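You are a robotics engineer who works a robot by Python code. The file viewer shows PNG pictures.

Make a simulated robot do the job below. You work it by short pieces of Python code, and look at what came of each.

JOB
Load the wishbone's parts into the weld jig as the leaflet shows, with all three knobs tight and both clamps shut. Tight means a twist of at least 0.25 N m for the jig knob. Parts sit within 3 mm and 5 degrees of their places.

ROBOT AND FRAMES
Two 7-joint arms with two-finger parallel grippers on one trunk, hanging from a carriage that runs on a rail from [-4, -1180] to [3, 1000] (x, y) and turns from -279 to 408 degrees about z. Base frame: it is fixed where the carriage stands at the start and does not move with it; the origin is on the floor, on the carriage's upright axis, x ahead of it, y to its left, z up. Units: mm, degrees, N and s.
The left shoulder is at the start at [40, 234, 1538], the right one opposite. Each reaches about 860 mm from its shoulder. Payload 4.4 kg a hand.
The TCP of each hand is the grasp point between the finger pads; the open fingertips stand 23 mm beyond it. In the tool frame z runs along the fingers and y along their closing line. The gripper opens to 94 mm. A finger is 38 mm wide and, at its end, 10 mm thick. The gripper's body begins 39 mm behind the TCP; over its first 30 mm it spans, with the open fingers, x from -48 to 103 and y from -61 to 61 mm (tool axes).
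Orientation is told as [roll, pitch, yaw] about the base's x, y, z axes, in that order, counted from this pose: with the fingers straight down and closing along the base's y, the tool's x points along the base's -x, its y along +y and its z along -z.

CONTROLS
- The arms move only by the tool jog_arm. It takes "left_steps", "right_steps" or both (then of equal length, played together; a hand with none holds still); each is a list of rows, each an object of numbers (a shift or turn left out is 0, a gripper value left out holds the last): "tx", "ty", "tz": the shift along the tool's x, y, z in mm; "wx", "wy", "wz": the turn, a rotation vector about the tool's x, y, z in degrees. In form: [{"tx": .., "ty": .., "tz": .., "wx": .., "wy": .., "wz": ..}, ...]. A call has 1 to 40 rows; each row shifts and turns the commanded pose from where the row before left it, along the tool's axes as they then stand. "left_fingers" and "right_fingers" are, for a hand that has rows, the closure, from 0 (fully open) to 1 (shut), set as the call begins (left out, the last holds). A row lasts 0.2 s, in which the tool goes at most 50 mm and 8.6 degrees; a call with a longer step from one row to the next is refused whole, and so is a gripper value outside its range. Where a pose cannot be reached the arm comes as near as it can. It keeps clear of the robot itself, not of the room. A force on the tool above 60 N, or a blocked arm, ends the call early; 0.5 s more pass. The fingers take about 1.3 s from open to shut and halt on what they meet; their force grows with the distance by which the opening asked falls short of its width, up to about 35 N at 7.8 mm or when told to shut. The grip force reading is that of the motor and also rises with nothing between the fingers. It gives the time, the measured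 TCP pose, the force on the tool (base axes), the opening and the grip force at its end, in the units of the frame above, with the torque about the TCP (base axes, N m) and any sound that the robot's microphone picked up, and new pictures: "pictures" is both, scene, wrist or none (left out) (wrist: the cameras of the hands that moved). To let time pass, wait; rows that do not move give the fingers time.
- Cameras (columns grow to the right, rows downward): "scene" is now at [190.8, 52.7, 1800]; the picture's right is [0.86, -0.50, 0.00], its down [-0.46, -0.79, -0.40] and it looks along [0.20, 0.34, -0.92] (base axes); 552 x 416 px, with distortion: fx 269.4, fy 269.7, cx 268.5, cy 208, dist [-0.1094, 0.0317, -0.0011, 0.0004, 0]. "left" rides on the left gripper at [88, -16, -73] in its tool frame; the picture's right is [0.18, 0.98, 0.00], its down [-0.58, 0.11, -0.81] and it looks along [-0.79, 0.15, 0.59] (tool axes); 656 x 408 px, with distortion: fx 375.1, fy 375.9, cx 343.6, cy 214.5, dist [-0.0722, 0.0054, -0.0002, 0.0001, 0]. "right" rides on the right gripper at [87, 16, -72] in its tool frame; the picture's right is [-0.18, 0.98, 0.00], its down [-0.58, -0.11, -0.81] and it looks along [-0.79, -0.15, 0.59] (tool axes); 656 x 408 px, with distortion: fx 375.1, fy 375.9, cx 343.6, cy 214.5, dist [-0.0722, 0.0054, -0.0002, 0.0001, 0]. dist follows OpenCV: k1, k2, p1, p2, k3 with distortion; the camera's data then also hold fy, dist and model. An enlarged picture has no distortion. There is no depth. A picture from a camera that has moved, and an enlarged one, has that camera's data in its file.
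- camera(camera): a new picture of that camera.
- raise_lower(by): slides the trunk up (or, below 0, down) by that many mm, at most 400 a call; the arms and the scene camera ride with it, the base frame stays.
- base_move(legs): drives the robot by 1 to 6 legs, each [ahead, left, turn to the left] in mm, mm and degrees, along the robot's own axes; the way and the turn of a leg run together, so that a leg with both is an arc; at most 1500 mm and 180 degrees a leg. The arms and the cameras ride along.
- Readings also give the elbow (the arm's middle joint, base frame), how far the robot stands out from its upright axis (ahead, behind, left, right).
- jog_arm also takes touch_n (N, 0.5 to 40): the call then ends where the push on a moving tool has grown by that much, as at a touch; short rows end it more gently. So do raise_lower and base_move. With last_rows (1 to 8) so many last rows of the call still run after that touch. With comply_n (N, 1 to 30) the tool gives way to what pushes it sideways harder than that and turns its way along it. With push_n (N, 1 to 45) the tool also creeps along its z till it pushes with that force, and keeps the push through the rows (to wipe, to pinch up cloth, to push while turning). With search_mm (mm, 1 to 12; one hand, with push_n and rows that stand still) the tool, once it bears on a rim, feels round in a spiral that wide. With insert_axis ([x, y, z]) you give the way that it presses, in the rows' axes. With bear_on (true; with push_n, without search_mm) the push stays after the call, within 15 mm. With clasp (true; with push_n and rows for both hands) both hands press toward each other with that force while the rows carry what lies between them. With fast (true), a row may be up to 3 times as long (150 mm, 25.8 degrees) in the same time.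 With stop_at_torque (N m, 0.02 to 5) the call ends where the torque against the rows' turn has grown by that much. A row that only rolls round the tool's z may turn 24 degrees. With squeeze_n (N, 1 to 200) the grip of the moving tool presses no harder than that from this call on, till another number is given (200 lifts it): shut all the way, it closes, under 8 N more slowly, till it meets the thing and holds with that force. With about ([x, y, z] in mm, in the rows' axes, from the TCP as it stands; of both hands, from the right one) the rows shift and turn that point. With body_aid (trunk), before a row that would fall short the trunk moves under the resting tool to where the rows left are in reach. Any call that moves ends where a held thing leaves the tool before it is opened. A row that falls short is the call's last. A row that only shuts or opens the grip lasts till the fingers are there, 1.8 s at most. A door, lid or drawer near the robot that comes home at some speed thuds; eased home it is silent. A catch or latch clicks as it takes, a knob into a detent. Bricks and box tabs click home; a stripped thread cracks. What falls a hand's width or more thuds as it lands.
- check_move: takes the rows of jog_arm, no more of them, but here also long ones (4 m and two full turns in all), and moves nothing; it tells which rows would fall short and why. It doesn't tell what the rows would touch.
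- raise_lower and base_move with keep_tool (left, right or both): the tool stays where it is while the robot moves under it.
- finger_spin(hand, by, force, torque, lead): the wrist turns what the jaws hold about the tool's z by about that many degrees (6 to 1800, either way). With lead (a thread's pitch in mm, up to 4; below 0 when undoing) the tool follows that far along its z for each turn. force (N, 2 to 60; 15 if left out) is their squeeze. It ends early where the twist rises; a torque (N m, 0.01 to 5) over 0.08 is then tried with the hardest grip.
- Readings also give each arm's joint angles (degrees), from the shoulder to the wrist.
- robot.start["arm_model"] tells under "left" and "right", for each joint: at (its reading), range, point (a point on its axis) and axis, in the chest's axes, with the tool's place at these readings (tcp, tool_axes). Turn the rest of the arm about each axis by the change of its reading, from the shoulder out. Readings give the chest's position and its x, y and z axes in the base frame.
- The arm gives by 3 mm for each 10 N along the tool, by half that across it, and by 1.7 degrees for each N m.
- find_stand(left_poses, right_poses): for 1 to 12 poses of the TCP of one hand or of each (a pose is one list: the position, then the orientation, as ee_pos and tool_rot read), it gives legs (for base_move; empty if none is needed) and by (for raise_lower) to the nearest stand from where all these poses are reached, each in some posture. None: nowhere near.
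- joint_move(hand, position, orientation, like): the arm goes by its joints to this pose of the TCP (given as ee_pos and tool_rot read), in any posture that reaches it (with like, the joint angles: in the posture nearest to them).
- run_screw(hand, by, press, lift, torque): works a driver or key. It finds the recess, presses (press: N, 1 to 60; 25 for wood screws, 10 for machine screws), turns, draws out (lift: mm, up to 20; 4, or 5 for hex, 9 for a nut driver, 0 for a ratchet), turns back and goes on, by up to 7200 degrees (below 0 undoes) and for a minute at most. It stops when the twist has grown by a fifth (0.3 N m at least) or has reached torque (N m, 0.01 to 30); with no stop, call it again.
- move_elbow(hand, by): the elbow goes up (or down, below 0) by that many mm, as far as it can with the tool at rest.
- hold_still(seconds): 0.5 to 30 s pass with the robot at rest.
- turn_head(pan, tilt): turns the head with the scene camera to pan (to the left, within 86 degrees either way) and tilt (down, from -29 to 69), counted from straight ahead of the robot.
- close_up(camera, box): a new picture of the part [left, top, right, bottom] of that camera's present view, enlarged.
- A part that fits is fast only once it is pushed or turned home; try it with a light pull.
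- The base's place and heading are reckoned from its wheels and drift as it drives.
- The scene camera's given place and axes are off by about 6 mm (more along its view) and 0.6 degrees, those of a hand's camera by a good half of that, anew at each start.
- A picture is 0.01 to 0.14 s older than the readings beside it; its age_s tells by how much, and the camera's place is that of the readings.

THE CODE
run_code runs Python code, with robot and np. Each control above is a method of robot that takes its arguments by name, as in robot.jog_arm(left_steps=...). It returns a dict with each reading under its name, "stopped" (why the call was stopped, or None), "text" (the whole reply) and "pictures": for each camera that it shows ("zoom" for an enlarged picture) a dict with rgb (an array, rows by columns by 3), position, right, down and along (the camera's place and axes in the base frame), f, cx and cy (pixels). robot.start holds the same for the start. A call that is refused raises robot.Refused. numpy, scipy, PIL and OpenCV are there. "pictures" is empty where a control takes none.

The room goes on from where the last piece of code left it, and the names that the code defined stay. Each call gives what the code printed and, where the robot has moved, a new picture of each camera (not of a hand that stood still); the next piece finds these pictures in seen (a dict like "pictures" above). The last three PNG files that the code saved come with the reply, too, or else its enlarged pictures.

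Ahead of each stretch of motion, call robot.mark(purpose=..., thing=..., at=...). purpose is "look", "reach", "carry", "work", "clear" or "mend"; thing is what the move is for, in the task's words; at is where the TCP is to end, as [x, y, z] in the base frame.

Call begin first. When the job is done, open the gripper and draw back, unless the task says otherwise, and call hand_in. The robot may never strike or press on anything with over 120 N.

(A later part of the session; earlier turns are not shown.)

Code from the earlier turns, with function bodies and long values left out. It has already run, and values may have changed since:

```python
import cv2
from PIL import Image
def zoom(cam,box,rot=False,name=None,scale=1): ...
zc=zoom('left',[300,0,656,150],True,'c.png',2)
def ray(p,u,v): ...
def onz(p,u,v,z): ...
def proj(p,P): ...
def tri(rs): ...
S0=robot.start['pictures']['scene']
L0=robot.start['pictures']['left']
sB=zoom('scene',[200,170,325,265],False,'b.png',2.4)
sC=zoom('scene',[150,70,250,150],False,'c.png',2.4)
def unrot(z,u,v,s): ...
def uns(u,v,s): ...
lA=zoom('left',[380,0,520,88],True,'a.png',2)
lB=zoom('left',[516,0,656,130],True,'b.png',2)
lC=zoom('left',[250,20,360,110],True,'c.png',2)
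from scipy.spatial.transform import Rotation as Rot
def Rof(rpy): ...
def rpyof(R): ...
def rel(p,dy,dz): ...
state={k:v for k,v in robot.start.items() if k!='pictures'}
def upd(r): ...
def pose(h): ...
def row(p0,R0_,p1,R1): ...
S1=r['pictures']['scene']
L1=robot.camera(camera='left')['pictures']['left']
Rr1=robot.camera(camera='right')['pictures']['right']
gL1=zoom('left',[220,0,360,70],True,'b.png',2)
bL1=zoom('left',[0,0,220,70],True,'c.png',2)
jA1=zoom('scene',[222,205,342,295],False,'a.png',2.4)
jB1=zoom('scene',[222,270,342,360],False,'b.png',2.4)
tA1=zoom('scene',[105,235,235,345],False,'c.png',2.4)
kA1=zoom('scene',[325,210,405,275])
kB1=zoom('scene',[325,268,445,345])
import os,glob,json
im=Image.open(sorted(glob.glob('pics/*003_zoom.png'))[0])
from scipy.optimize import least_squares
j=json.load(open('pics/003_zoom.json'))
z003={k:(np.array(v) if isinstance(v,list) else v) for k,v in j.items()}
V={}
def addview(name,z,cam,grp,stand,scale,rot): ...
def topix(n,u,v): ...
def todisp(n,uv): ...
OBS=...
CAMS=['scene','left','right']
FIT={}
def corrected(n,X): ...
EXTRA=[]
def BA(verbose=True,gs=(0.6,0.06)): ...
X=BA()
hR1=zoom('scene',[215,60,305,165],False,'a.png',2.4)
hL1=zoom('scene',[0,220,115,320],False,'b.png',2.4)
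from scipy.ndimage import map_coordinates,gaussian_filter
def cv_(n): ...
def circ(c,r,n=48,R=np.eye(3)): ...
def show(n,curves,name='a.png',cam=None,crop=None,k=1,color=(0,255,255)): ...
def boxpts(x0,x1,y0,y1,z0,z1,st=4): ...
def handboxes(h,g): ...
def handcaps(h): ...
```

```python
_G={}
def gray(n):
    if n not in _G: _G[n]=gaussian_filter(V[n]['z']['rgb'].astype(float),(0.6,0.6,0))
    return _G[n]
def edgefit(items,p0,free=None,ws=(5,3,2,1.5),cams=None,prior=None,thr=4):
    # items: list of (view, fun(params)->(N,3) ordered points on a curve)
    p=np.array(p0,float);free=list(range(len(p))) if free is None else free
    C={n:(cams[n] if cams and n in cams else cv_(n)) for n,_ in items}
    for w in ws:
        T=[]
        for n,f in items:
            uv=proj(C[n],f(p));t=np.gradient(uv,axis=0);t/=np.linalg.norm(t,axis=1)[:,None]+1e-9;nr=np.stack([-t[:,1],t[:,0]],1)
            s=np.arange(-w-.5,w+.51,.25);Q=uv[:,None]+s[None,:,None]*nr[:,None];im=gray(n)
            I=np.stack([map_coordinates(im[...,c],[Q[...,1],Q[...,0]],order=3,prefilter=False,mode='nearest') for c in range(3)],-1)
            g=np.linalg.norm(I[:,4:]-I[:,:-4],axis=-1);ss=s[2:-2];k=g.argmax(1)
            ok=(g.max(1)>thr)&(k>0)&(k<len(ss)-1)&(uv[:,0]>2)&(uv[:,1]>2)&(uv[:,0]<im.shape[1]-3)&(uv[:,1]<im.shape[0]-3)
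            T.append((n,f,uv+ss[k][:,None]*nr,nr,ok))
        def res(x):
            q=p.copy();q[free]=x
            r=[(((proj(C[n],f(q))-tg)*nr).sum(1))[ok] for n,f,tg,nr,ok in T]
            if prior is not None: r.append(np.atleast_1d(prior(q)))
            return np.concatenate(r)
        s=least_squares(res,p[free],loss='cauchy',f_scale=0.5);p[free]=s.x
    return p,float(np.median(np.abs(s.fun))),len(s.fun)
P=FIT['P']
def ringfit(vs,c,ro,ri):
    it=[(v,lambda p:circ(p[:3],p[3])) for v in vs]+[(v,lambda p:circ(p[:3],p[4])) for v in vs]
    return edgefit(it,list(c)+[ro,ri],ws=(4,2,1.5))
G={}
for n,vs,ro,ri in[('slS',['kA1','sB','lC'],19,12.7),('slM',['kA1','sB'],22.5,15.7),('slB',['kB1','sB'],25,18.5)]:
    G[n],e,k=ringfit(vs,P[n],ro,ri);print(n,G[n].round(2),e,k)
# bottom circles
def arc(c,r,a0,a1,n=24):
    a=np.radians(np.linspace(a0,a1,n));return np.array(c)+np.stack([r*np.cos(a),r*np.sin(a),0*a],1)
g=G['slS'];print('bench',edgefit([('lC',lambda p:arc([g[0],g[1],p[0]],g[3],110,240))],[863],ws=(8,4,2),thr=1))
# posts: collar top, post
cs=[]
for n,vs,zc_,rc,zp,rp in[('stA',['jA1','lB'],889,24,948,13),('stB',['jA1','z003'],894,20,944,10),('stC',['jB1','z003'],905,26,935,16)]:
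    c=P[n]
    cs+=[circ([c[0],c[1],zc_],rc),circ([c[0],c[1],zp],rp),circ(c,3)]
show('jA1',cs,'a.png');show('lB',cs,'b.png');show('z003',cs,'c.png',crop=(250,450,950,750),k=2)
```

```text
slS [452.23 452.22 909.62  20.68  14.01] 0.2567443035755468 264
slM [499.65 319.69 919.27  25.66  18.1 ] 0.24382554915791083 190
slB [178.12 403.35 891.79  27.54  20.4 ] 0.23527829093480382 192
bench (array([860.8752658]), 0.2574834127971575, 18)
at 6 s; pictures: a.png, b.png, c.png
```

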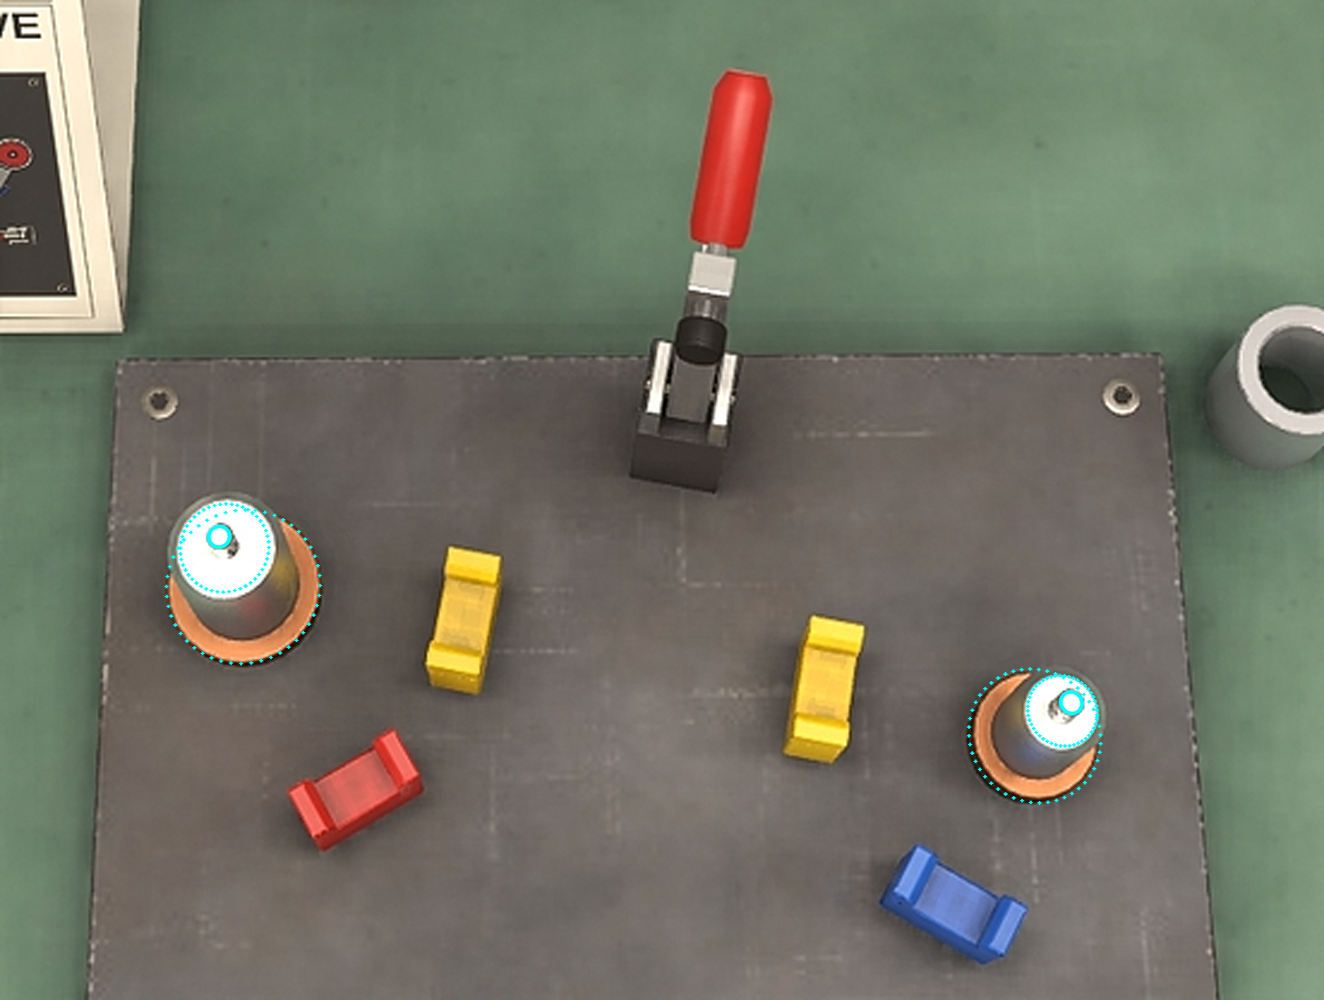

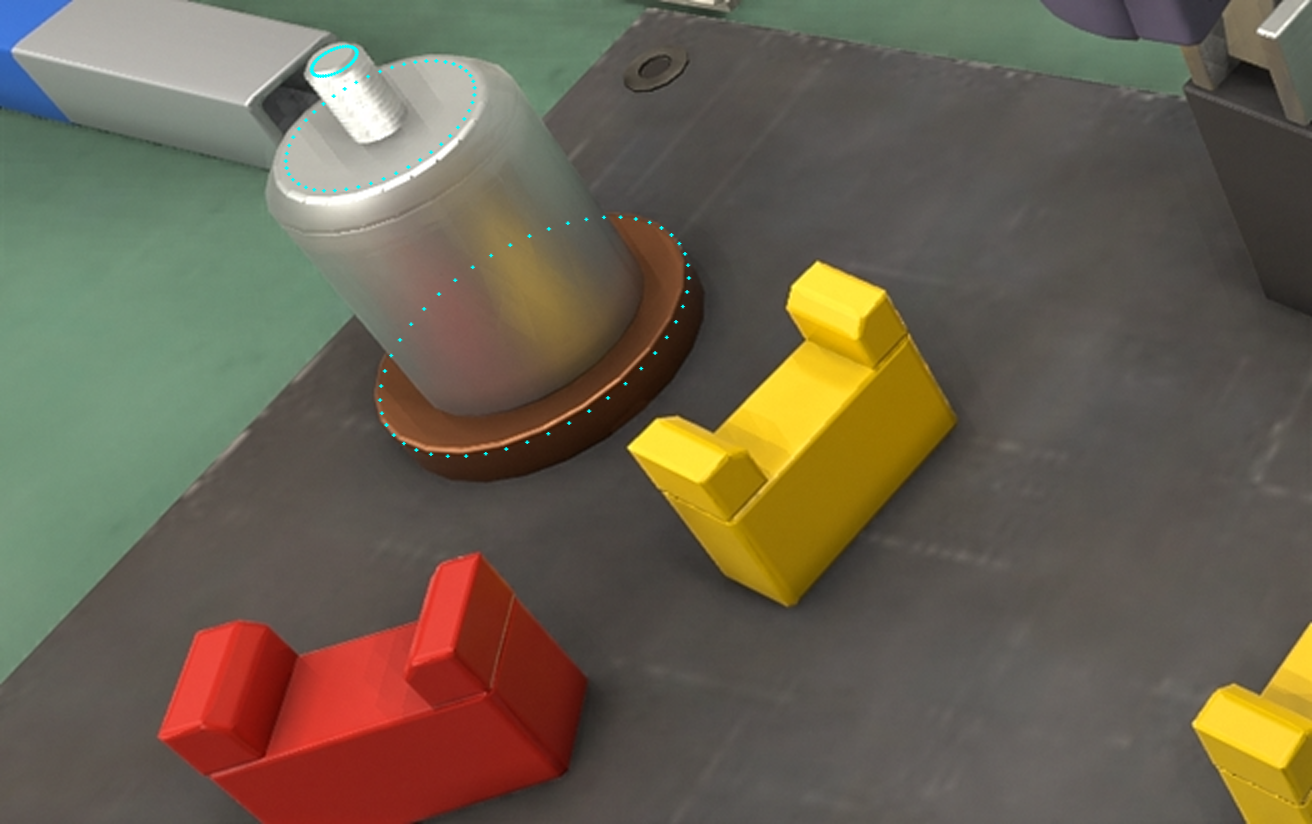

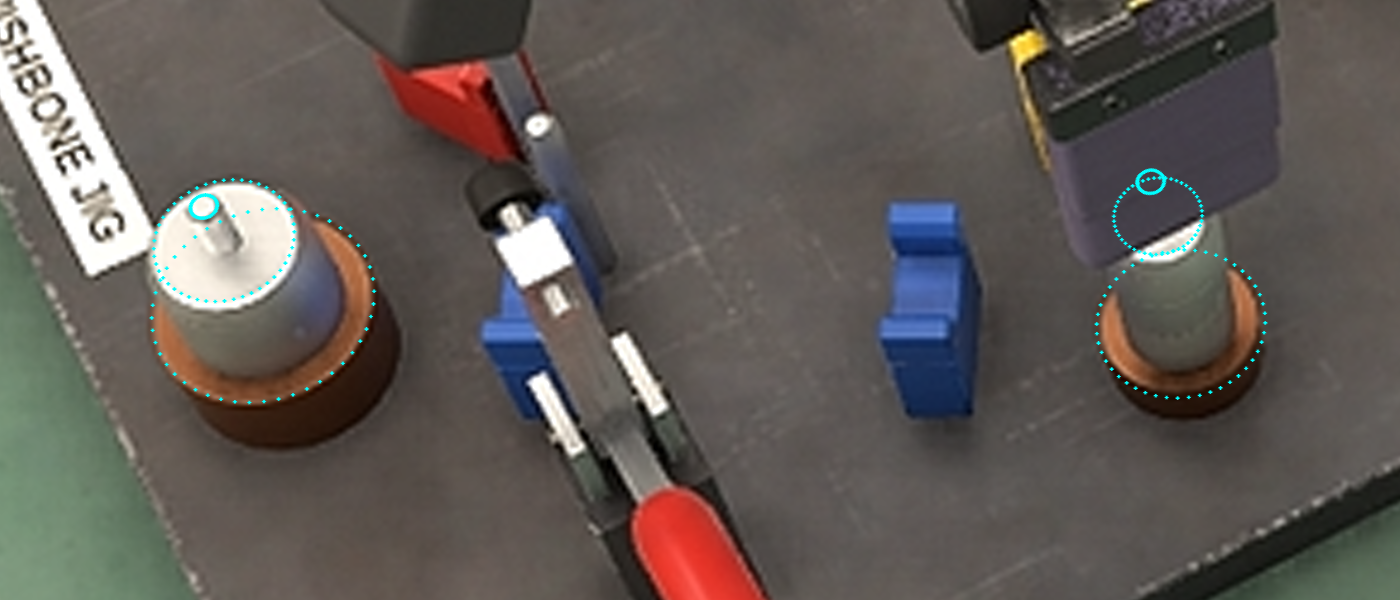

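```python
def T(*obs): 
    P,e=tri([ray(cv_(o[0]),*topix(*o)) for o in obs]);return P.round(1),np.round(e,1)
def Z(n,u,v,z): return onz(cv_(n),*topix(n,u,v),z).round(1)
print('piv1 -y head',T(('z003',903,315),('sC',1254,953),('zc',691,317),('jA1',735,398)))
print('piv1 +y',Z('jA1',647,385,948),Z('jA1',735,398,948))
print('piv2',Z('jB1',1056,412,952),Z('jB1',1063,512,952))
print('post1 top corner',T(('zc',678,379),('jA1',724,447)),T(('zc',604,353),('jA1',637,432)),'bottom',T(('zc',722,505),('jA1',716,492)))
print('pad1',T(('z003',866,196),('jA1',701,343)), 'pad2',T(('z003',497,543),('jB1',1103,462)))
print('h1 grip start',T(('z003',977,243),('jA1',719,236)),'h1 end',T(('z003',1066,187),('jA1',746,75)))
print('h2 grip start',T(('z003',587,706),('kB1',112,529)))
# cradles: floor corners
print('yellow2 floor',T(('lA',440,534),('jA1',805,645)),T(('lA',560,587),('jA1',858,656)))
for nm,n,pts in[('Y1','jA1',[(448,548),(501,556),(481,680),(427,670)]),('Y2','jA1',[(811,616),(864,626),(842,748),(790,738)]),
  ('R1','jA1',[(394,731),(420,772),(317,834),(289,792)]),('R2','jB1',[(601,373),(626,421),(523,488),(496,438)]),
  ('B1','jA1',[(921,845),(1027,905),(1000,954),(893,891)]),('B2','jB1',[(763,408),(870,470),(846,523),(738,459)])]:
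    Q=np.array([Z(n,u,v,920) for u,v in pts]);print(nm,Q.mean(0).round(1),np.linalg.norm(Q-np.roll(Q,1,0),axis=1).round(1))
print('pins',Z('jB1',645,395,942.2),Z('jB1',742,395,942.2))
for a,b in('AB','AC','BC'):
    d=P['st'+b]-P['st'+a];print(a,b,np.hypot(*d[:2]).round(1),np.degrees(np.arctan2(d[1],d[0])).round(2))
print('tubes',np.linalg.norm(P['blu1']-P['blu3']),np.linalg.norm(P['yel1']-P['yel3']),Z('tA1',892,336,896),Z('tA1',890,386,896))
print('wall',Z('S0',376,236,860),onz(S1,300,184,860))
```

```text
piv1 -y head (array([432.4, 633.9, 955.7]), array([0.3, 0.5, 0.6, 0.3]))
piv1 +y [438.7 659.3 948. ] [434.6 633.1 948. ]
piv2 [226.5 547.8 952. ] [200.4 547.8 952. ]
post1 top corner (array([421.4, 636.3, 941.7]), array([0.2, 0.2])) (array([426.6, 662.1, 940.2]), array([0.4, 0.4])) bottom (array([420.7, 635.4, 882.9]), array([0., 0.]))
pad1 (array([ 428.3,  647.7, 1028.9]), array([0.9, 0.9])) pad2 (array([ 213.3,  554. , 1049.5]), array([0.5, 0.5]))
h1 grip start (array([476. , 638.2, 976. ]), array([0.4, 0.4])) h1 end (array([519.2, 630.2, 996.9]), array([0., 0.]))
h2 grip start (array([214.4, 508.3, 980.7]), array([0.7, 0.7]))
yellow2 floor (array([367.8, 611.6, 906.7]), array([0.4, 0.4])) (array([363.9, 596. , 909.6]), array([0.4, 0.4]))
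Y1 [376.2 714.5 920. ] [37.  16.3 37.6 16.4]
Y2 [355.1 606.6 920. ] [36.7 16.1 36.7 15.5]
R1 [326.7 746.6 920. ] [35.3 14.2 34.7 14.7]
R2 [222.7 687.3 920. ] [35.7 15.1 35.2 15.7]
B1 [292.7 570.8 920. ] [15.7 34.2 16.1 34.7]
B2 [212.8 616.7 920. ] [15.9 35.  16.1 35.3]
pins [231.8 663.5 942.2] [231.6 635.7 942.2]
A B 247.4 -101.19
A C 269.9 -150.02
B C 214.8 149.86
tubes 164.40421421249266 198.56234748073112 [336.6 952.9 896. ] [317.5 951.8 896. ]
wall [676.6 107.4 860. ] [685.75384864 569.61319117 860.        ]
at 6 s; pictures: none, as the robot has not moved
```

```python
def capspts(a,b,r,st=4):
    a=np.array(a,float);b=np.array(b,float);n=max(2,int(np.linalg.norm(b-a)/st)+1)
    return np.c_[a+np.linspace(0,1,n)[:,None]*(b-a),np.full(n,r)]
OB={}
OB['c1post']=capspts((435,646,882),(435,646,950),20);OB['c1arm']=capspts((436,646.5,956),(448,644.4,1026),9);OB['c1pad']=capspts((433,647,1029),(455,643,1025),8)
OB['c1h']=np.r_[capspts((436,646.5,956),(476,638,976),6),capspts((478,638,977),(514,631,994),10)]
OB['c2post']=capspts((213.5,549,882),(213.5,549,955),20);OB['c2arm']=capspts((213.5,548,960),(213.6,533,1048),9);OB['c2pad']=capspts((213.3,550,1049),(213.6,524,1046),8)
OB['c2h']=np.r_[capspts((213.5,548,960),(214,508,981),6),capspts((214,506,982),(213.5,468,999),10)]
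lf=[(499+t*150,y,860+t*240,2) for t in np.linspace(0,1,30) for y in np.arange(835,1270,10)];OB['leaflet']=np.array(lf)
OB['wall']=np.array([(686,y,z,0) for y in range(100,1300,25) for z in range(860,1400,25)],float)
def clearance(h,p,R,g,skip=()):
    out=[]
    for n,O in OB.items():
        if n in skip: continue
        Q=(O[:,:3]-p)@R;best=1e9
        for b in handboxes(h,g):
            lo=np.array(b[0::2]);hi=np.array(b[1::2]);d=np.linalg.norm(np.maximum(np.maximum(lo-Q,Q-hi),0),axis=1)-O[:,3];best=min(best,d.min())
        for a,b,r in handcaps(h):
            a=np.array(a,float);b=np.array(b,float);ab=b-a;t=np.clip((Q-a)@ab/max(ab@ab,1e-9),0,1);d=np.linalg.norm(Q-a-t[:,None]*ab,axis=1)-r-O[:,3];best=min(best,d.min())
        out.append((round(float(best),1),n))
    return min(out)
def Y(yaw): return Rof([0,0,yaw])
def scan(h,p,g,yaws=range(-180,180,15),up=(0,20,40,60,80,100,130),skip=()):
    print(' '.join('%d:%d'%(y,min(clearance(h,np.array(p,float)+[0,0,u],Y(y),g,skip)[0] for u in up)) for y in yaws))
for n,p,g in[('slS',(452,452,905),70),('slM',(500,320,915),80),('slB',(178,403,892),80),('A',(391,784,945),66),('B',(343,542,940),56),('C',(157,649.5,936),70)]:
    print(n);scan('right',p,g)
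AM=robot.start['arm_model']
def FK(h,q):
    m=AM[h];T=np.eye(4);J=[]
    for i in range(7):
        a=np.array(m['axis'][i]);a/=np.linalg.norm(a);c=np.array(m['point'][i]);J.append((T[:3,:3]@a,T[:3,:3]@c+T[:3,3]))
        Rr=Rot.from_rotvec(a*np.radians(q[i]-m['at'][i])).as_matrix();S=np.eye(4);S[:3,:3]=Rr;S[:3,3]=c-Rr@c;T=T@S
    return T[:3,:3]@np.array(m['tcp'])+T[:3,3],T[:3,:3]@np.array(m['tool_axes']).T,J
def IKpath(h,q,wps,chest,hd=-0.4):
    q=np.array(q,float);Cz=Rot.from_euler('z',hd,degrees=True).as_matrix();out=[]
    for pt,Rt in wps:
        pt=Cz.T@(np.array(pt,float)-chest);Rt=Cz.T@Rt
        for it in range(400):
            p,R,J=FK(h,q);e=np.r_[(pt-p)/300,Rot.from_matrix(Rt@R.T).as_rotvec()];ne=np.linalg.norm(e)
            if ne<1e-4: break
            Jm=np.array([np.r_[np.cross(a,p-c)/300,a] for a,c in J]).T
            q+=np.degrees(Jm.T@np.linalg.solve(Jm@Jm.T+1e-4*np.eye(6),e*min(1,0.05/ne)))
        out.append((q.round(0).copy(),(Cz@J[3][1]+chest).round(0)))
    return out
ch=np.array([3.,698,1338])
for o in IKpath('right',state['right_joint angles'],[((452,452,1035),Y(-45)),((452,452,905),Y(-45)),((343,542,940),Y(-45)),((500,320,915),Y(-45)),((391,784,945),Y(-45)),((178,403,892),Y(-60)),((157,650,936),Y(-60)),((314,383,880),Y(-60)),((138,163,880),Y(-90))],ch): print(o)
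```

```text
slS
-180:114 -165:113 -150:114 -135:92 -120:71 -105:59 -90:56 -75:59 -60:65 -45:81 -30:104 -15:115 0:108 15:109 30:114 45:116 60:121 75:121 90:125 105:123 120:121 135:118 150:115 165:115
slM
-180:66 -165:64 -150:70 -135:82 -120:99 -105:121 -90:126 -75:126 -60:126 -45:126 -30:126 -15:126 0:126 15:126 30:126 45:126 60:126 75:126 90:126 105:126 120:126 135:108 150:88 165:74
slB
-180:4 -165:13 -150:22 -135:12 -120:-4 -105:-24 -90:-12 -75:12 -60:4 -45:7 -30:10 -15:8 0:4 15:13 30:10 45:13 60:16 75:14 90:10 105:15 120:4 135:7 150:10 165:8
A
-180:72 -165:77 -150:74 -135:71 -120:74 -105:81 -90:82 -75:87 -60:83 -45:81 -30:76 -15:71 0:72 15:77 30:74 45:71 60:74 75:67 90:41 105:20 120:14 135:26 150:46 165:71
B
-180:66 -165:63 -150:38 -135:19 -120:9 -105:20 -90:42 -75:55 -60:54 -45:60 -30:48 -15:23 0:4 15:0 30:9 45:22 60:36 75:57 90:60 105:55 120:54 135:60 150:65 165:64
C
-180:38 -165:42 -150:45 -135:41 -120:39 -105:44 -90:51 -75:53 -60:56 -45:52 -30:51 -15:43 0:38 15:42 30:45 45:41 60:39 75:44 90:44 105:18 120:-5 135:-11 150:10 165:36
(array([  78.,   53.,  -98.,  114., -105.,   77.,  -71.]), array([ 285.,  183., 1279.]))
(array([  66.,   47., -103.,  102., -114.,   65.,  -73.]), array([ 292.,  210., 1218.]))
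(array([  64.,   42., -104.,  123., -125.,   76.,  -48.]), array([ 304.,  232., 1200.]))
(array([  69.,   55., -102.,   88., -103.,   60.,  -97.]), array([ 261.,  173., 1244.]))
(array([  65.,    4., -100.,   93., -116.,   80.,  -42.]), array([ 380.,  465., 1175.]))
(array([  53.,   68., -121.,  136., -154.,   63.,  -31.]), array([ 161.,  125., 1226.]))
(array([  45.,   22., -108.,  136., -144.,   98.,   -3.]), array([ 287.,  351., 1077.]))
(array([  60.,   63., -112.,  119., -131.,   58.,  -50.]), array([ 203.,  141., 1232.]))
(array([  50.,   97., -119.,  115., -131.,   29.,  -49.]), array([  17.,   88., 1336.]))
at 6 s; pictures: none, as the robot has not moved
```

```python
from scipy.spatial.transform import Slerp
def plan(start,wps,v=45.,w=8.0,blend=40.,acc=16.,vend=None):
    """start=(p,R); wps=[(p,R),...]; returns list of poses, one per 0.2 s row. v mm/row, w deg/row"""
    Ps=[np.array(start[0],float)]+[np.array(a[0],float) for a in wps];Rs=[start[1]]+[a[1] for a in wps]
    L=[max(np.linalg.norm(Ps[i+1]-Ps[i]),np.degrees(Rot.from_matrix(Rs[i].T@Rs[i+1]).magnitude())*v/w,1e-3) for i in range(len(wps))]
    S=np.r_[0,np.cumsum(L)];sl=Slerp(S,Rot.from_matrix(np.array(Rs)))
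    def lin(s): return np.array([np.interp(s,S,[p[k] for p in Ps]) for k in range(3)])
    def at(s):
        for i in range(1,len(S)-1):
            b=min(blend,L[i-1]/2,L[i]/2)
            if abs(s-S[i])<b:
                t=(s-S[i]+b)/(2*b);return (1-t)**2*lin(S[i]-b)+2*t*(1-t)*Ps[i]+t*t*lin(S[i]+b),sl(s).as_matrix()
        return lin(s),sl(min(s,S[-1])).as_matrix()
    tot=S[-1];n=1
    while True:
        k=np.arange(n);st=np.minimum(np.minimum(acc*(k+.7),(vend or acc)*(n-k-.3)),v)
        if st.sum()>=tot: break
        n+=1
    ss=np.cumsum(st)*tot/st.sum()
    return [at(min(s,tot)) for s in ss]
def torows(start,poses):
    rows=[];p,R=start
    for q,Q in poses: rows.append(row(np.array(p,float),R,q,Q));p,R=q,Q
    return rows
def brief(r,h):
    print('t',r.get('t'),'stopped',r['stopped'],'|',h,r[h+'_ee_pos'],r[h+'_tool_rot'],'F',r[h+'_contact_force'],'T',r[h+'_torque'],'gap',r[h+'_finger_gap'],'grip',r[h+'_grasp_force'],'\n   q',r[h+'_joint angles'],'elbow',r[h+'_elbow'])
    known=('stopped','text','t','pictures','trunk travel left (down, up)','robot x, y, heading','stands out','chest position','chest axes','head pan, tilt')
    ex={k:v for k,v in r.items() if k not in known and not any(k==hh+'_'+s for hh in('left','right') for s in('ee_pos','tool_rot','contact_force','torque','finger_gap','grasp_force','joint angles','elbow'))}
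    if ex: print('   ',ex)
def go(h,wps,gap=None,start=None,dry=False,skip=(),minclear=6,still=0,v=45.,w=8.0,blend=40.,acc=16.,vend=None,**kw):
    st=start or pose(h);ps=plan(st,wps,v,w,blend,acc,vend);rows=torows(st,ps)+[{} for _ in range(still)]
    g=max(gap or 0,state[h+'_finger_gap']);cl=min(clearance(h,p,R,g,skip) for p,R in ps)
    ck=robot.check_move(**{h+'_steps':rows})['text']
    print(len(rows),'rows; clearance',cl,';',ck)
    if dry: return ps
    assert cl[0]>=minclear and 'fall short' not in ck.replace('no row would fall short','').replace('would not fall short',''),'not run'
    a={h+'_steps':rows}
    if gap is not None: a[h+'_fingers']=float(np.clip(1-gap/94,0,1))
    r=upd(robot.jog_arm(**a,**kw));brief(r,h);return r
ps=go('right',[((452,452,1130),Y(-60))],gap=66,dry=True)
```

```text
10 rows; clearance (8.7, 'wall') ; every row is in reach
at 6 s; pictures: scene
```

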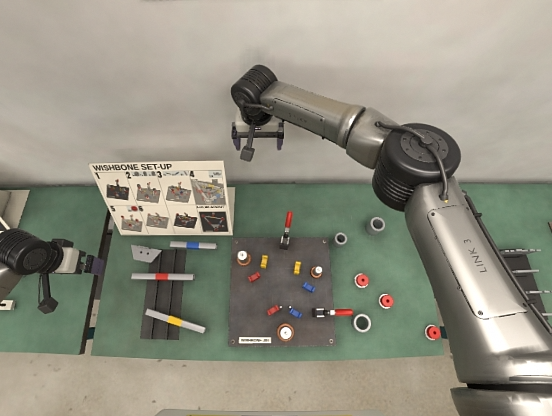

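```python
robot.mark(purpose='reach',thing='small sleeve',at=[452,452,905])
r=go('right',[((452,452,1105),Y(-60))],gap=66)
r=upd(robot.raise_lower(by=-120));brief(r,'right');brief(r,'left');print(r['chest position'],r['robot x, y, heading'])
NG=[2]
def newgrp(): NG[0]+=1;return NG[0]
def snap(cam,name,box=None,f=None,scale=None):
    z=robot.close_up(camera=cam,box=[float(b) for b in box])['pictures']['zoom'] if box is not None else robot.camera(camera=cam)['pictures'][cam]
    g=cam[0]+str(tuple(np.round(z['position'],1)))
    addview(name,z,cam,g,1,scale or (1324/552 if cam=='scene' else 2),cam!='scene');_G.pop(name,None)
    if cam!='scene': V[name]['tool']=pose(cam);V[name]['gap']=state[cam+'_finger_gap']
    if f: show(name,[],f,cam=z)
    return z
snap('right','r2',None,'a.png')
```

```text
11 rows; clearance (8.2, 'wall') ; every row is in reach
t 8.2 stopped None | right [451.0, 451.7, 1105.2] [0.2, -0.1, -60.1] F [0.5, 0.5, -0.5] T [0.04, -0.02, -0.01] gap 66.2 grip 0.0 
   q [64.3, 46.9, -100.8, 101.8, -115.5, 65.8, -58.1] elbow [287.6, 209.7, 1411.2]
    {"right joints allow a turn about the tool's z of": [270.0, -120.0]}
t 10.2 stopped None | right [452.5, 451.8, 985.4] [0.2, -0.2, -60.1] F [0.5, 0.0, -0.4] T [0.0, -0.02, 0.02] gap 66.2 grip 0.1 
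   q [64.9, 46.8, -101.5, 101.8, -115.2, 65.5, -57.9] elbow [286.6, 209.6, 1294.4]
t 10.2 stopped None | left [317.4, 1176.0, 1042.2] [0.1, 0.0, -0.4] F [-0.1, 0.2, -0.9] T [0.0, 0.0, -0.05] gap 94.3 grip 0.1 
   q [-24.7, 66.4, 4.3, 116.3, 60.7, -81.0, 22.6] elbow [12.4, 1275.0, 1269.6]
[2.9, 696.8, 1417.1] [6.8, 699.0, -0.4]
at 10 s; pictures: scene, right, left, a.png
```

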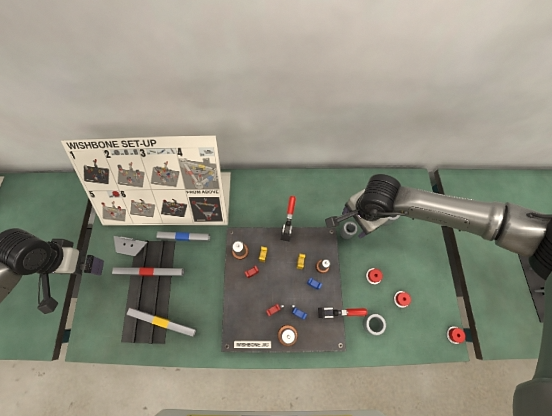

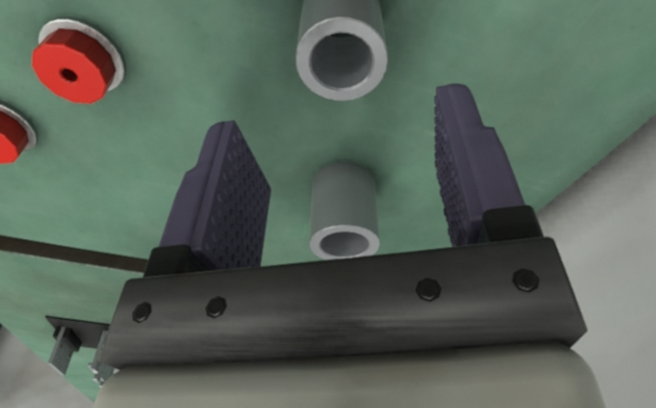

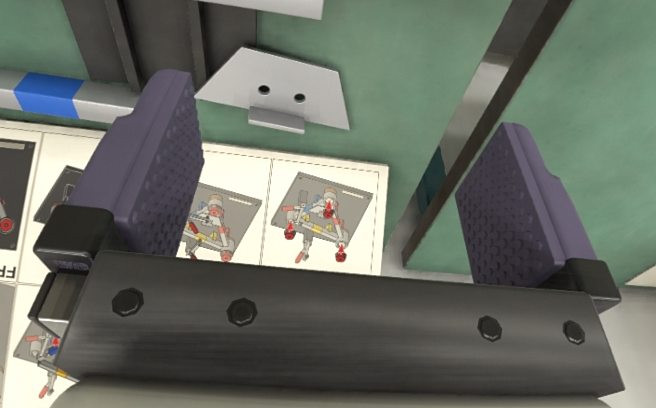

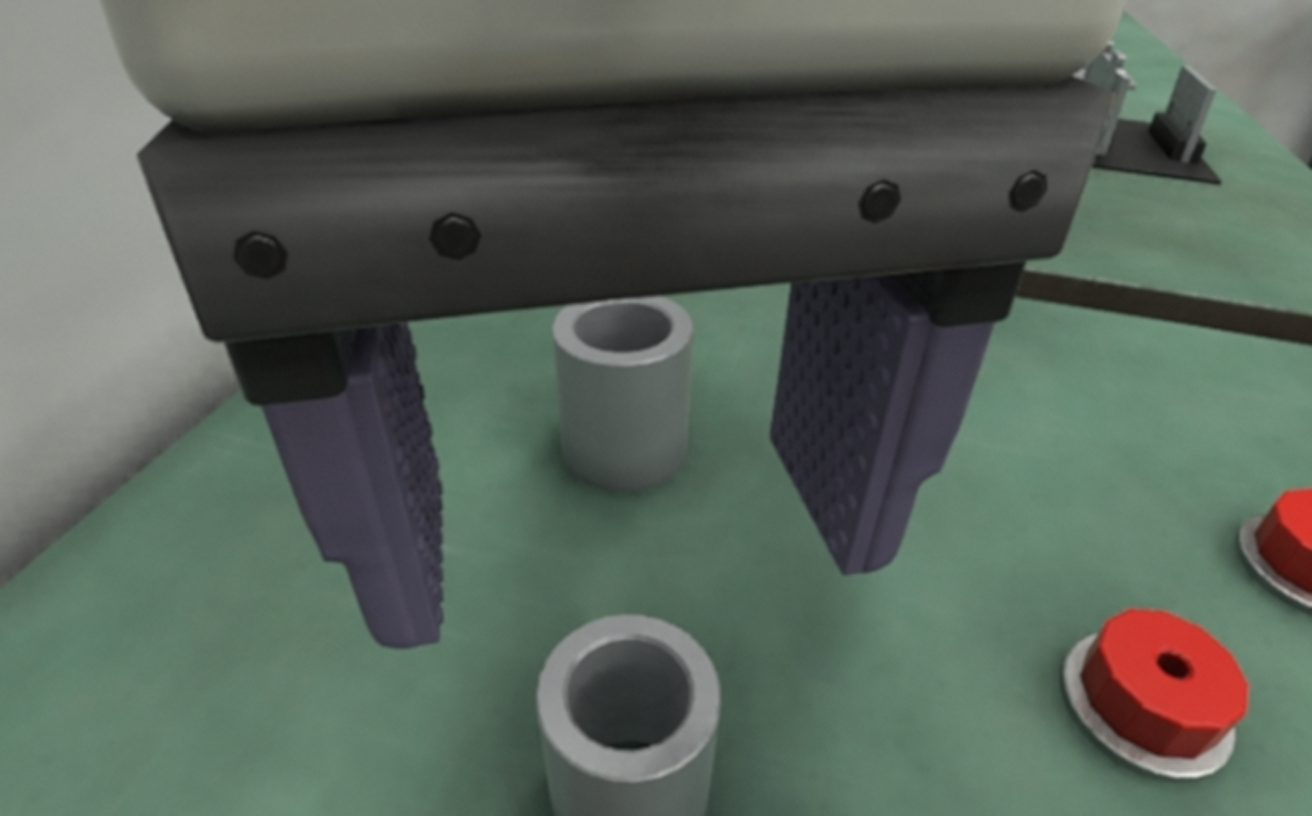

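```python
def snapat(cam,name,pts,f=None,margin=12):
    full=robot.camera(camera=cam)['pictures'][cam];uv=proj(full,pts);H,W=full['rgb'].shape[:2]
    lo=np.maximum(uv.min(0)-margin,0);hi=np.minimum(uv.max(0)+margin,[W,H])
    return snap(cam,name,[lo[0],lo[1],hi[0],hi[1]],f)
def setobs(pt,view,u,v,s=0.8):
    OBS[pt]=[o for o in OBS.get(pt,[]) if o[0]!=view]+[(view,float(u),float(v),s)]
def autocirc(pt,view,radii,c=None,ws=(10,5,2,1.5),s=0.5,arcs=None,add=True,at=None):
    c=np.array(FIT['P'][pt] if c is None else c,float);C=cv_(view)
    if at is not None:
        o,d=ray(C,*topix(view,*at));c=o+d*np.linalg.norm(c-o)
    it=[(view,(lambda p,i=i:circ(p[:3],p[3+i]) if arcs is None else arc(p[:3],p[3+i],*arcs))) for i in range(len(radii))]
    d=c-C['position'];d/=np.linalg.norm(d)
    p,e,k=edgefit(it,list(c)+list(radii),ws=ws,prior=lambda q:np.r_[(q[:3]-c)@d*3,(q[3:]-radii)*0.3])
    uv=todisp(view,proj(C,p[:3])[0]);print(pt,view,'shift',(p[:3]-c).round(2),'r',p[3:].round(2),'res',round(e,2),k)
    if add: setobs(pt,view,*uv,s)
    return p
P=FIT['P']
snapat('right','r2a',np.r_[circ(P['slS'],22),circ(P['slM'],26),circ(P['slM']-[0,0,60],26)],'a.png')
snapat('right','r2b',np.r_[circ(P['k1'],22),circ(P['k1']-[0,0,20],28),[P['k2']]],'b.png')
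snapat('left','l2a',np.array([P[k] for k in('gc1','gc2','gc3','gc4','tab1','red1','red2')]),'c.png')
snapat('left','l2b',np.array([P[k] for k in('blu1','blu2','gc2')]),margin=60)
snapat('scene','s2a',np.array([P[k] for k in('bFL','stA','cY1','cR1')]+[[300,700,900]]))
snapat('scene','s2b',np.array([P[k] for k in('bFR','stB','cY2','arm1','h1')]+[[280,560,900]]))
snapat('scene','s2c',np.array([P[k] for k in('bNL','stC','pinR')]+[[260,700,900]]))
snapat('scene','s2d',np.array([P[k] for k in('bNR','stC','pinR','h2')]+[[260,600,900]]))
snapat('scene','s2e',np.array([P[k] for k in('k1','k2','slB','k3')]),margin=14)
snapat('scene','s2f',np.array([P[k] for k in('gc1','blu3','red2','yel4','yel1')]),margin=6);
```

```text
at 10 s; pictures: a.png, b.png, c.png
```

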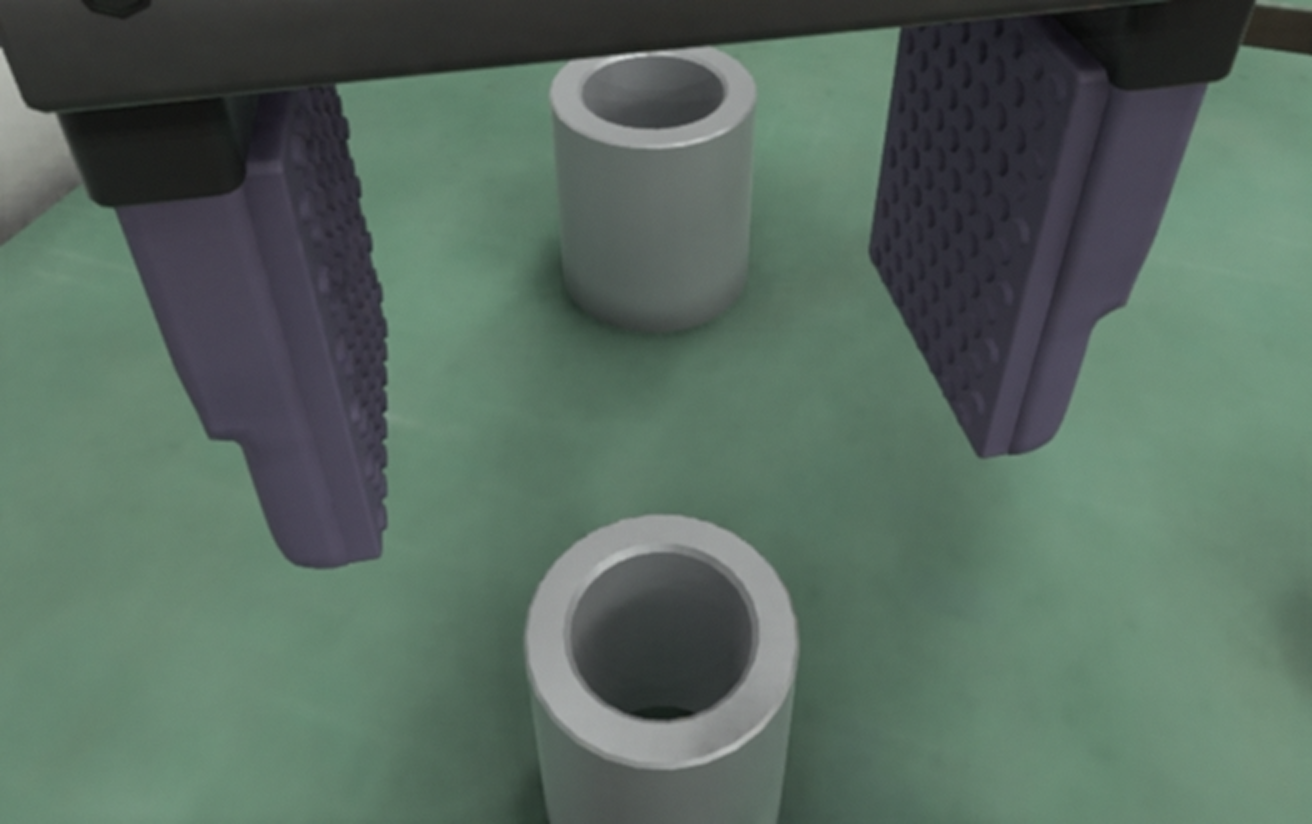

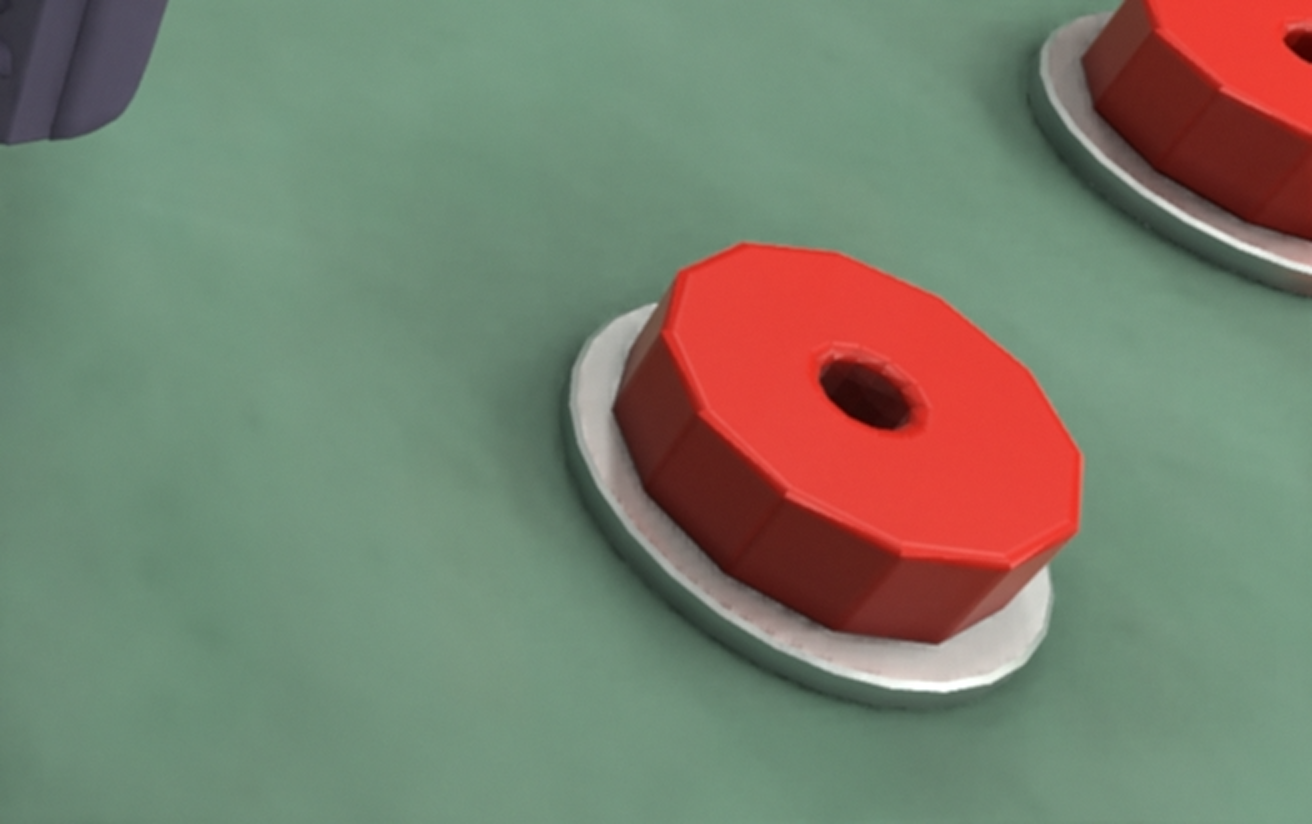

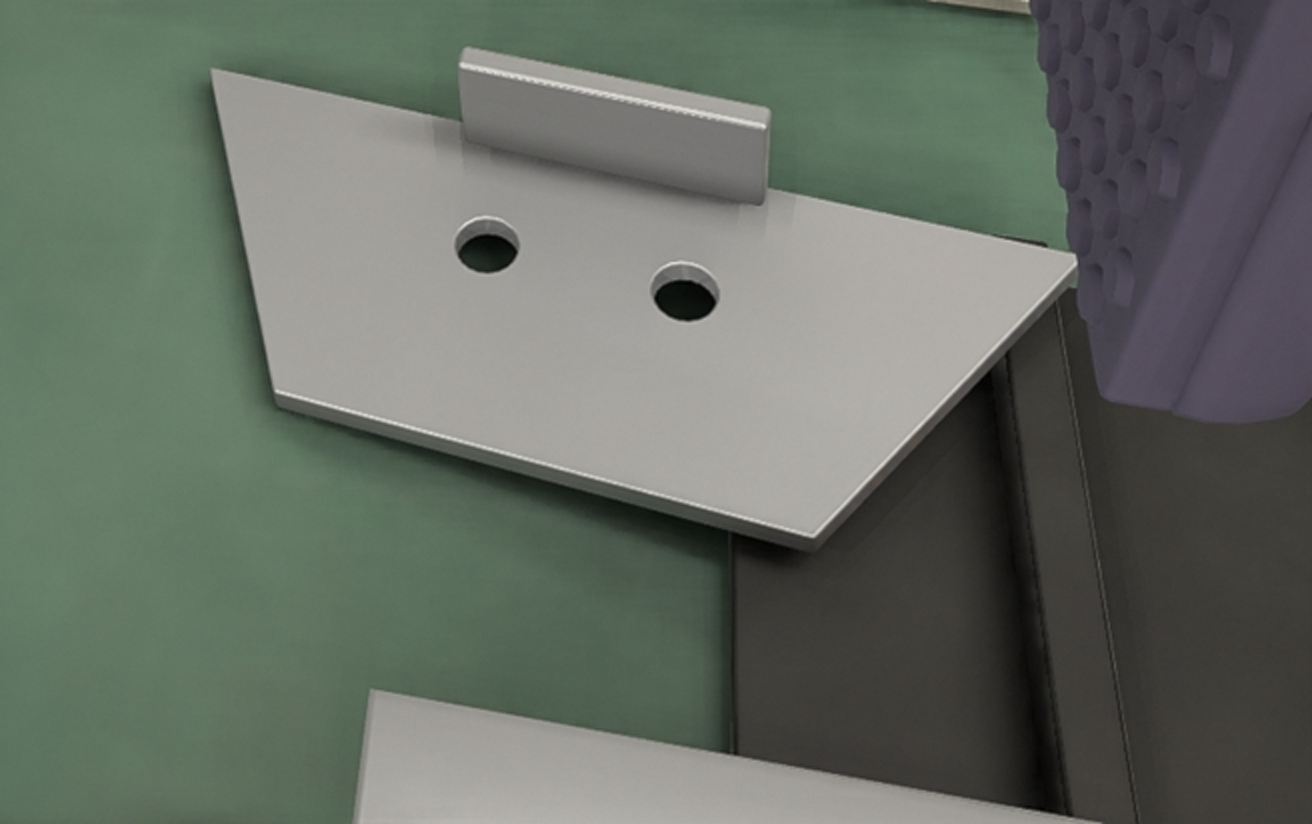

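```python
def rel_cam(z,p,R):
    Rc=np.stack([z['right'],z['down'],z['along']],1);return R.T@(np.array(z['position'])-p),R.T@Rc
st0=robot.start
for h,l in dict(left=[(L0,st0['left_ee_pos'],st0['left_tool_rot']),(L1,[317.7,1176.9,1162.4],[.1,0,-.4]),(V['l2a']['z'],state['left_ee_pos'],state['left_tool_rot'])],
   right=[(st0['pictures']['right'],st0['right_ee_pos'],st0['right_tool_rot']),(Rr1,[624.5,720.5,1235.3],[.1,0,-.4]),(V['r2a']['z'],state['right_ee_pos'],state['right_tool_rot'])]).items():
    for z,p,o in l:
        t,Rc=rel_cam(z,np.array(p),Rof(o));print(h,t.round(2),Rot.from_matrix(Rc).as_euler('xyz',degrees=True).round(2))
print(V['s2a']['z']['position'],V['s2a']['z']['along'],V['s2a']['z']['right'],S1['position'],S1['along'],S1['right'])
print(V['r2']['grp'],V['r2a']['grp'],V['r2b']['grp'],V['s2a']['grp'],V['s2f']['grp'])
```

```text
left [ 85.5  -14.63 -72.47] [-53.85   0.12  79.42]
left [ 88.08 -16.79 -73.33] [-53.69  -0.08  79.39]
left [ 87.99 -15.69 -73.13] [-53.7   -0.18  79.38]
right [ 87.1  15.6 -74.4] [-53.71   0.08 100.62]
right [ 86.72  16.52 -73.87] [-53.75  -0.07 100.56]
right [ 86.17  15.46 -73.75] [-53.7    0.05 100.56]
[ 220.8  695.4 1677.8] [ 0.3638 -0.0028 -0.9315] [-0.0077 -1.      0.    ] [ 220.7  695.4 1797.8] [ 0.3637 -0.0028 -0.9315] [-0.0076 -1.      0.    ]
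r(np.float64(422.6), np.float64(534.3), np.float64(1058.9)) r(np.float64(422.6), np.float64(534.3), np.float64(1058.9)) r(np.float64(422.6), np.float64(534.3), np.float64(1058.9)) s(np.float64(220.8), np.float64(695.4), np.float64(1677.8)) s(np.float64(220.8), np.float64(695.4), np.float64(1677.8))
at 10 s; pictures: none, as the robot has not moved
```

```python
for z in(L0,L1,V['l2a']['z']): print(z['position'],z['along'],z['right'])
for f in sorted(glob.glob('pics/*_left.json')): print(f,json.load(open(f))['position'])
```

```text
[ 225.1  466.  1234.8] [ 0.7935  0.1484 -0.5902] [-0.1837  0.983   0.0003]
[ 229.5 1160.6 1235.7] [ 0.7932  0.143  -0.5919] [-0.1773  0.9841  0.0003]
[ 229.3 1160.8 1115.3] [ 0.7935  0.1422 -0.5917] [-0.1774  0.9842 -0.0015]
pics/000_left.json [225.1, 466.0, 1234.8]
pics/001_left.json [225.1, 466.0, 1234.8]
pics/018_left.json [225.1, 466.0, 1234.8]
pics/043_left.json [225.1, 466.0, 1234.8]
pics/045_left.json [225.1, 466.0, 1234.8]
pics/054_left.json [225.1, 466.0, 1234.8]
pics/057_left.json [229.5, 1160.6, 1235.7]
pics/059_left.json [229.5, 1160.6, 1235.7]
pics/074_left.json [229.5, 1160.6, 1235.7]
pics/079_left.json [229.3, 1160.8, 1115.3]
pics/084_left.json [229.3, 1160.8, 1115.3]
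pics/086_left.json [229.3, 1160.8, 1115.3]
at 10 s; pictures: none, as the robot has not moved
```

```python
MP={'left':[],'right':[]};_seenpos=set()
def addpair(h,z,p,R):
    k=(h,tuple(np.round(z['position'],1)))
    if k not in _seenpos: _seenpos.add(k);MP[h].append(rel_cam(z,np.array(p,float),R))
for h,l in dict(left=[(L0,st0['left_ee_pos'],st0['left_tool_rot']),(L1,[317.7,1176.9,1162.4],[.1,0,-.4]),(V['l2a']['z'],state['left_ee_pos'],state['left_tool_rot'])],
   right=[(st0['pictures']['right'],st0['right_ee_pos'],st0['right_tool_rot']),(Rr1,[624.5,720.5,1235.3],[.1,0,-.4]),(V['r2a']['z'],state['right_ee_pos'],state['right_tool_rot'])]).items():
    for z,p,o in l: addpair(h,z,p,Rof(o))
NOM={'left':np.array([88.,-16,-73]),'right':np.array([87.,16,-72])}
def mount(h):
    ts=[t for t,_ in MP[h]];t=(np.sum(ts,0)+3*NOM[h])/(len(ts)+3)
    return t,Rot.from_matrix(np.array([R for _,R in MP[h]])).mean().as_matrix()
def tool_from(h,z):
    t,Rm=mount(h);Rc=Rot.from_matrix(np.stack([z['right'],z['down'],z['along']],1)).as_matrix();R=Rc@Rm.T
    return np.array(z['position'])-R@t,R
def camnow(h):
    z=robot.camera(camera=h)['pictures'][h];addpair(h,z,*pose(h));return z
def tcp(h): return tool_from(h,camnow(h))
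def vtool(n,X=None):
    X=X or FIT;w=V[n];p,R=tool_from(w['cam'],w['z']);g=X['grp'].get(w['grp'],np.zeros(6));c=np.array(w['z']['position'])
    Q=Rot.from_rotvec(np.radians(g[3:])).as_matrix();return c+g[:3]+Q@(p-c),Q@R
def toolcam(n,X=None):
    """view n's camera in the tool frame"""
    X=X or FIT;w=V[n];t,Rm=mount(w['cam']);c=X['cam'][w['cam']]
    o=dict(w['z']);R=Rm@Rot.from_rotvec(np.radians(c[3:])).as_matrix();o.update(position=t+Rm@c[:3],right=R[:,0],down=R[:,1],along=R[:,2]);return o
for k in V:
    if isinstance(V[k]['grp'],str) and 'np.float' in V[k]['grp']: V[k]['grp']=V[k]['cam'][0]+'%.1f_%.1f_%.1f'%tuple(V[k]['z']['position'])
def snap(cam,name,box=None,f=None,scale=None):
    z=robot.close_up(camera=cam,box=[float(b) for b in box])['pictures']['zoom'] if box is not None else robot.camera(camera=cam)['pictures'][cam]
    addview(name,z,cam,cam[0]+'%.1f_%.1f_%.1f'%tuple(z['position']),1,scale or (1324/552 if cam=='scene' else 2),cam!='scene');_G.pop(name,None)
    if cam!='scene': addpair(cam,z,*pose(cam));V[name]['gap']=state[cam+'_finger_gap']
    if f: show(name,[],f,cam=z)
    return z
snap('left','l2',None,'a.png')
snap('left','l2t',[130,50,540,300],'b.png')
show('s2f',[],'c.png')
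```

```text
at 10 s; pictures: a.png, b.png, c.png
```

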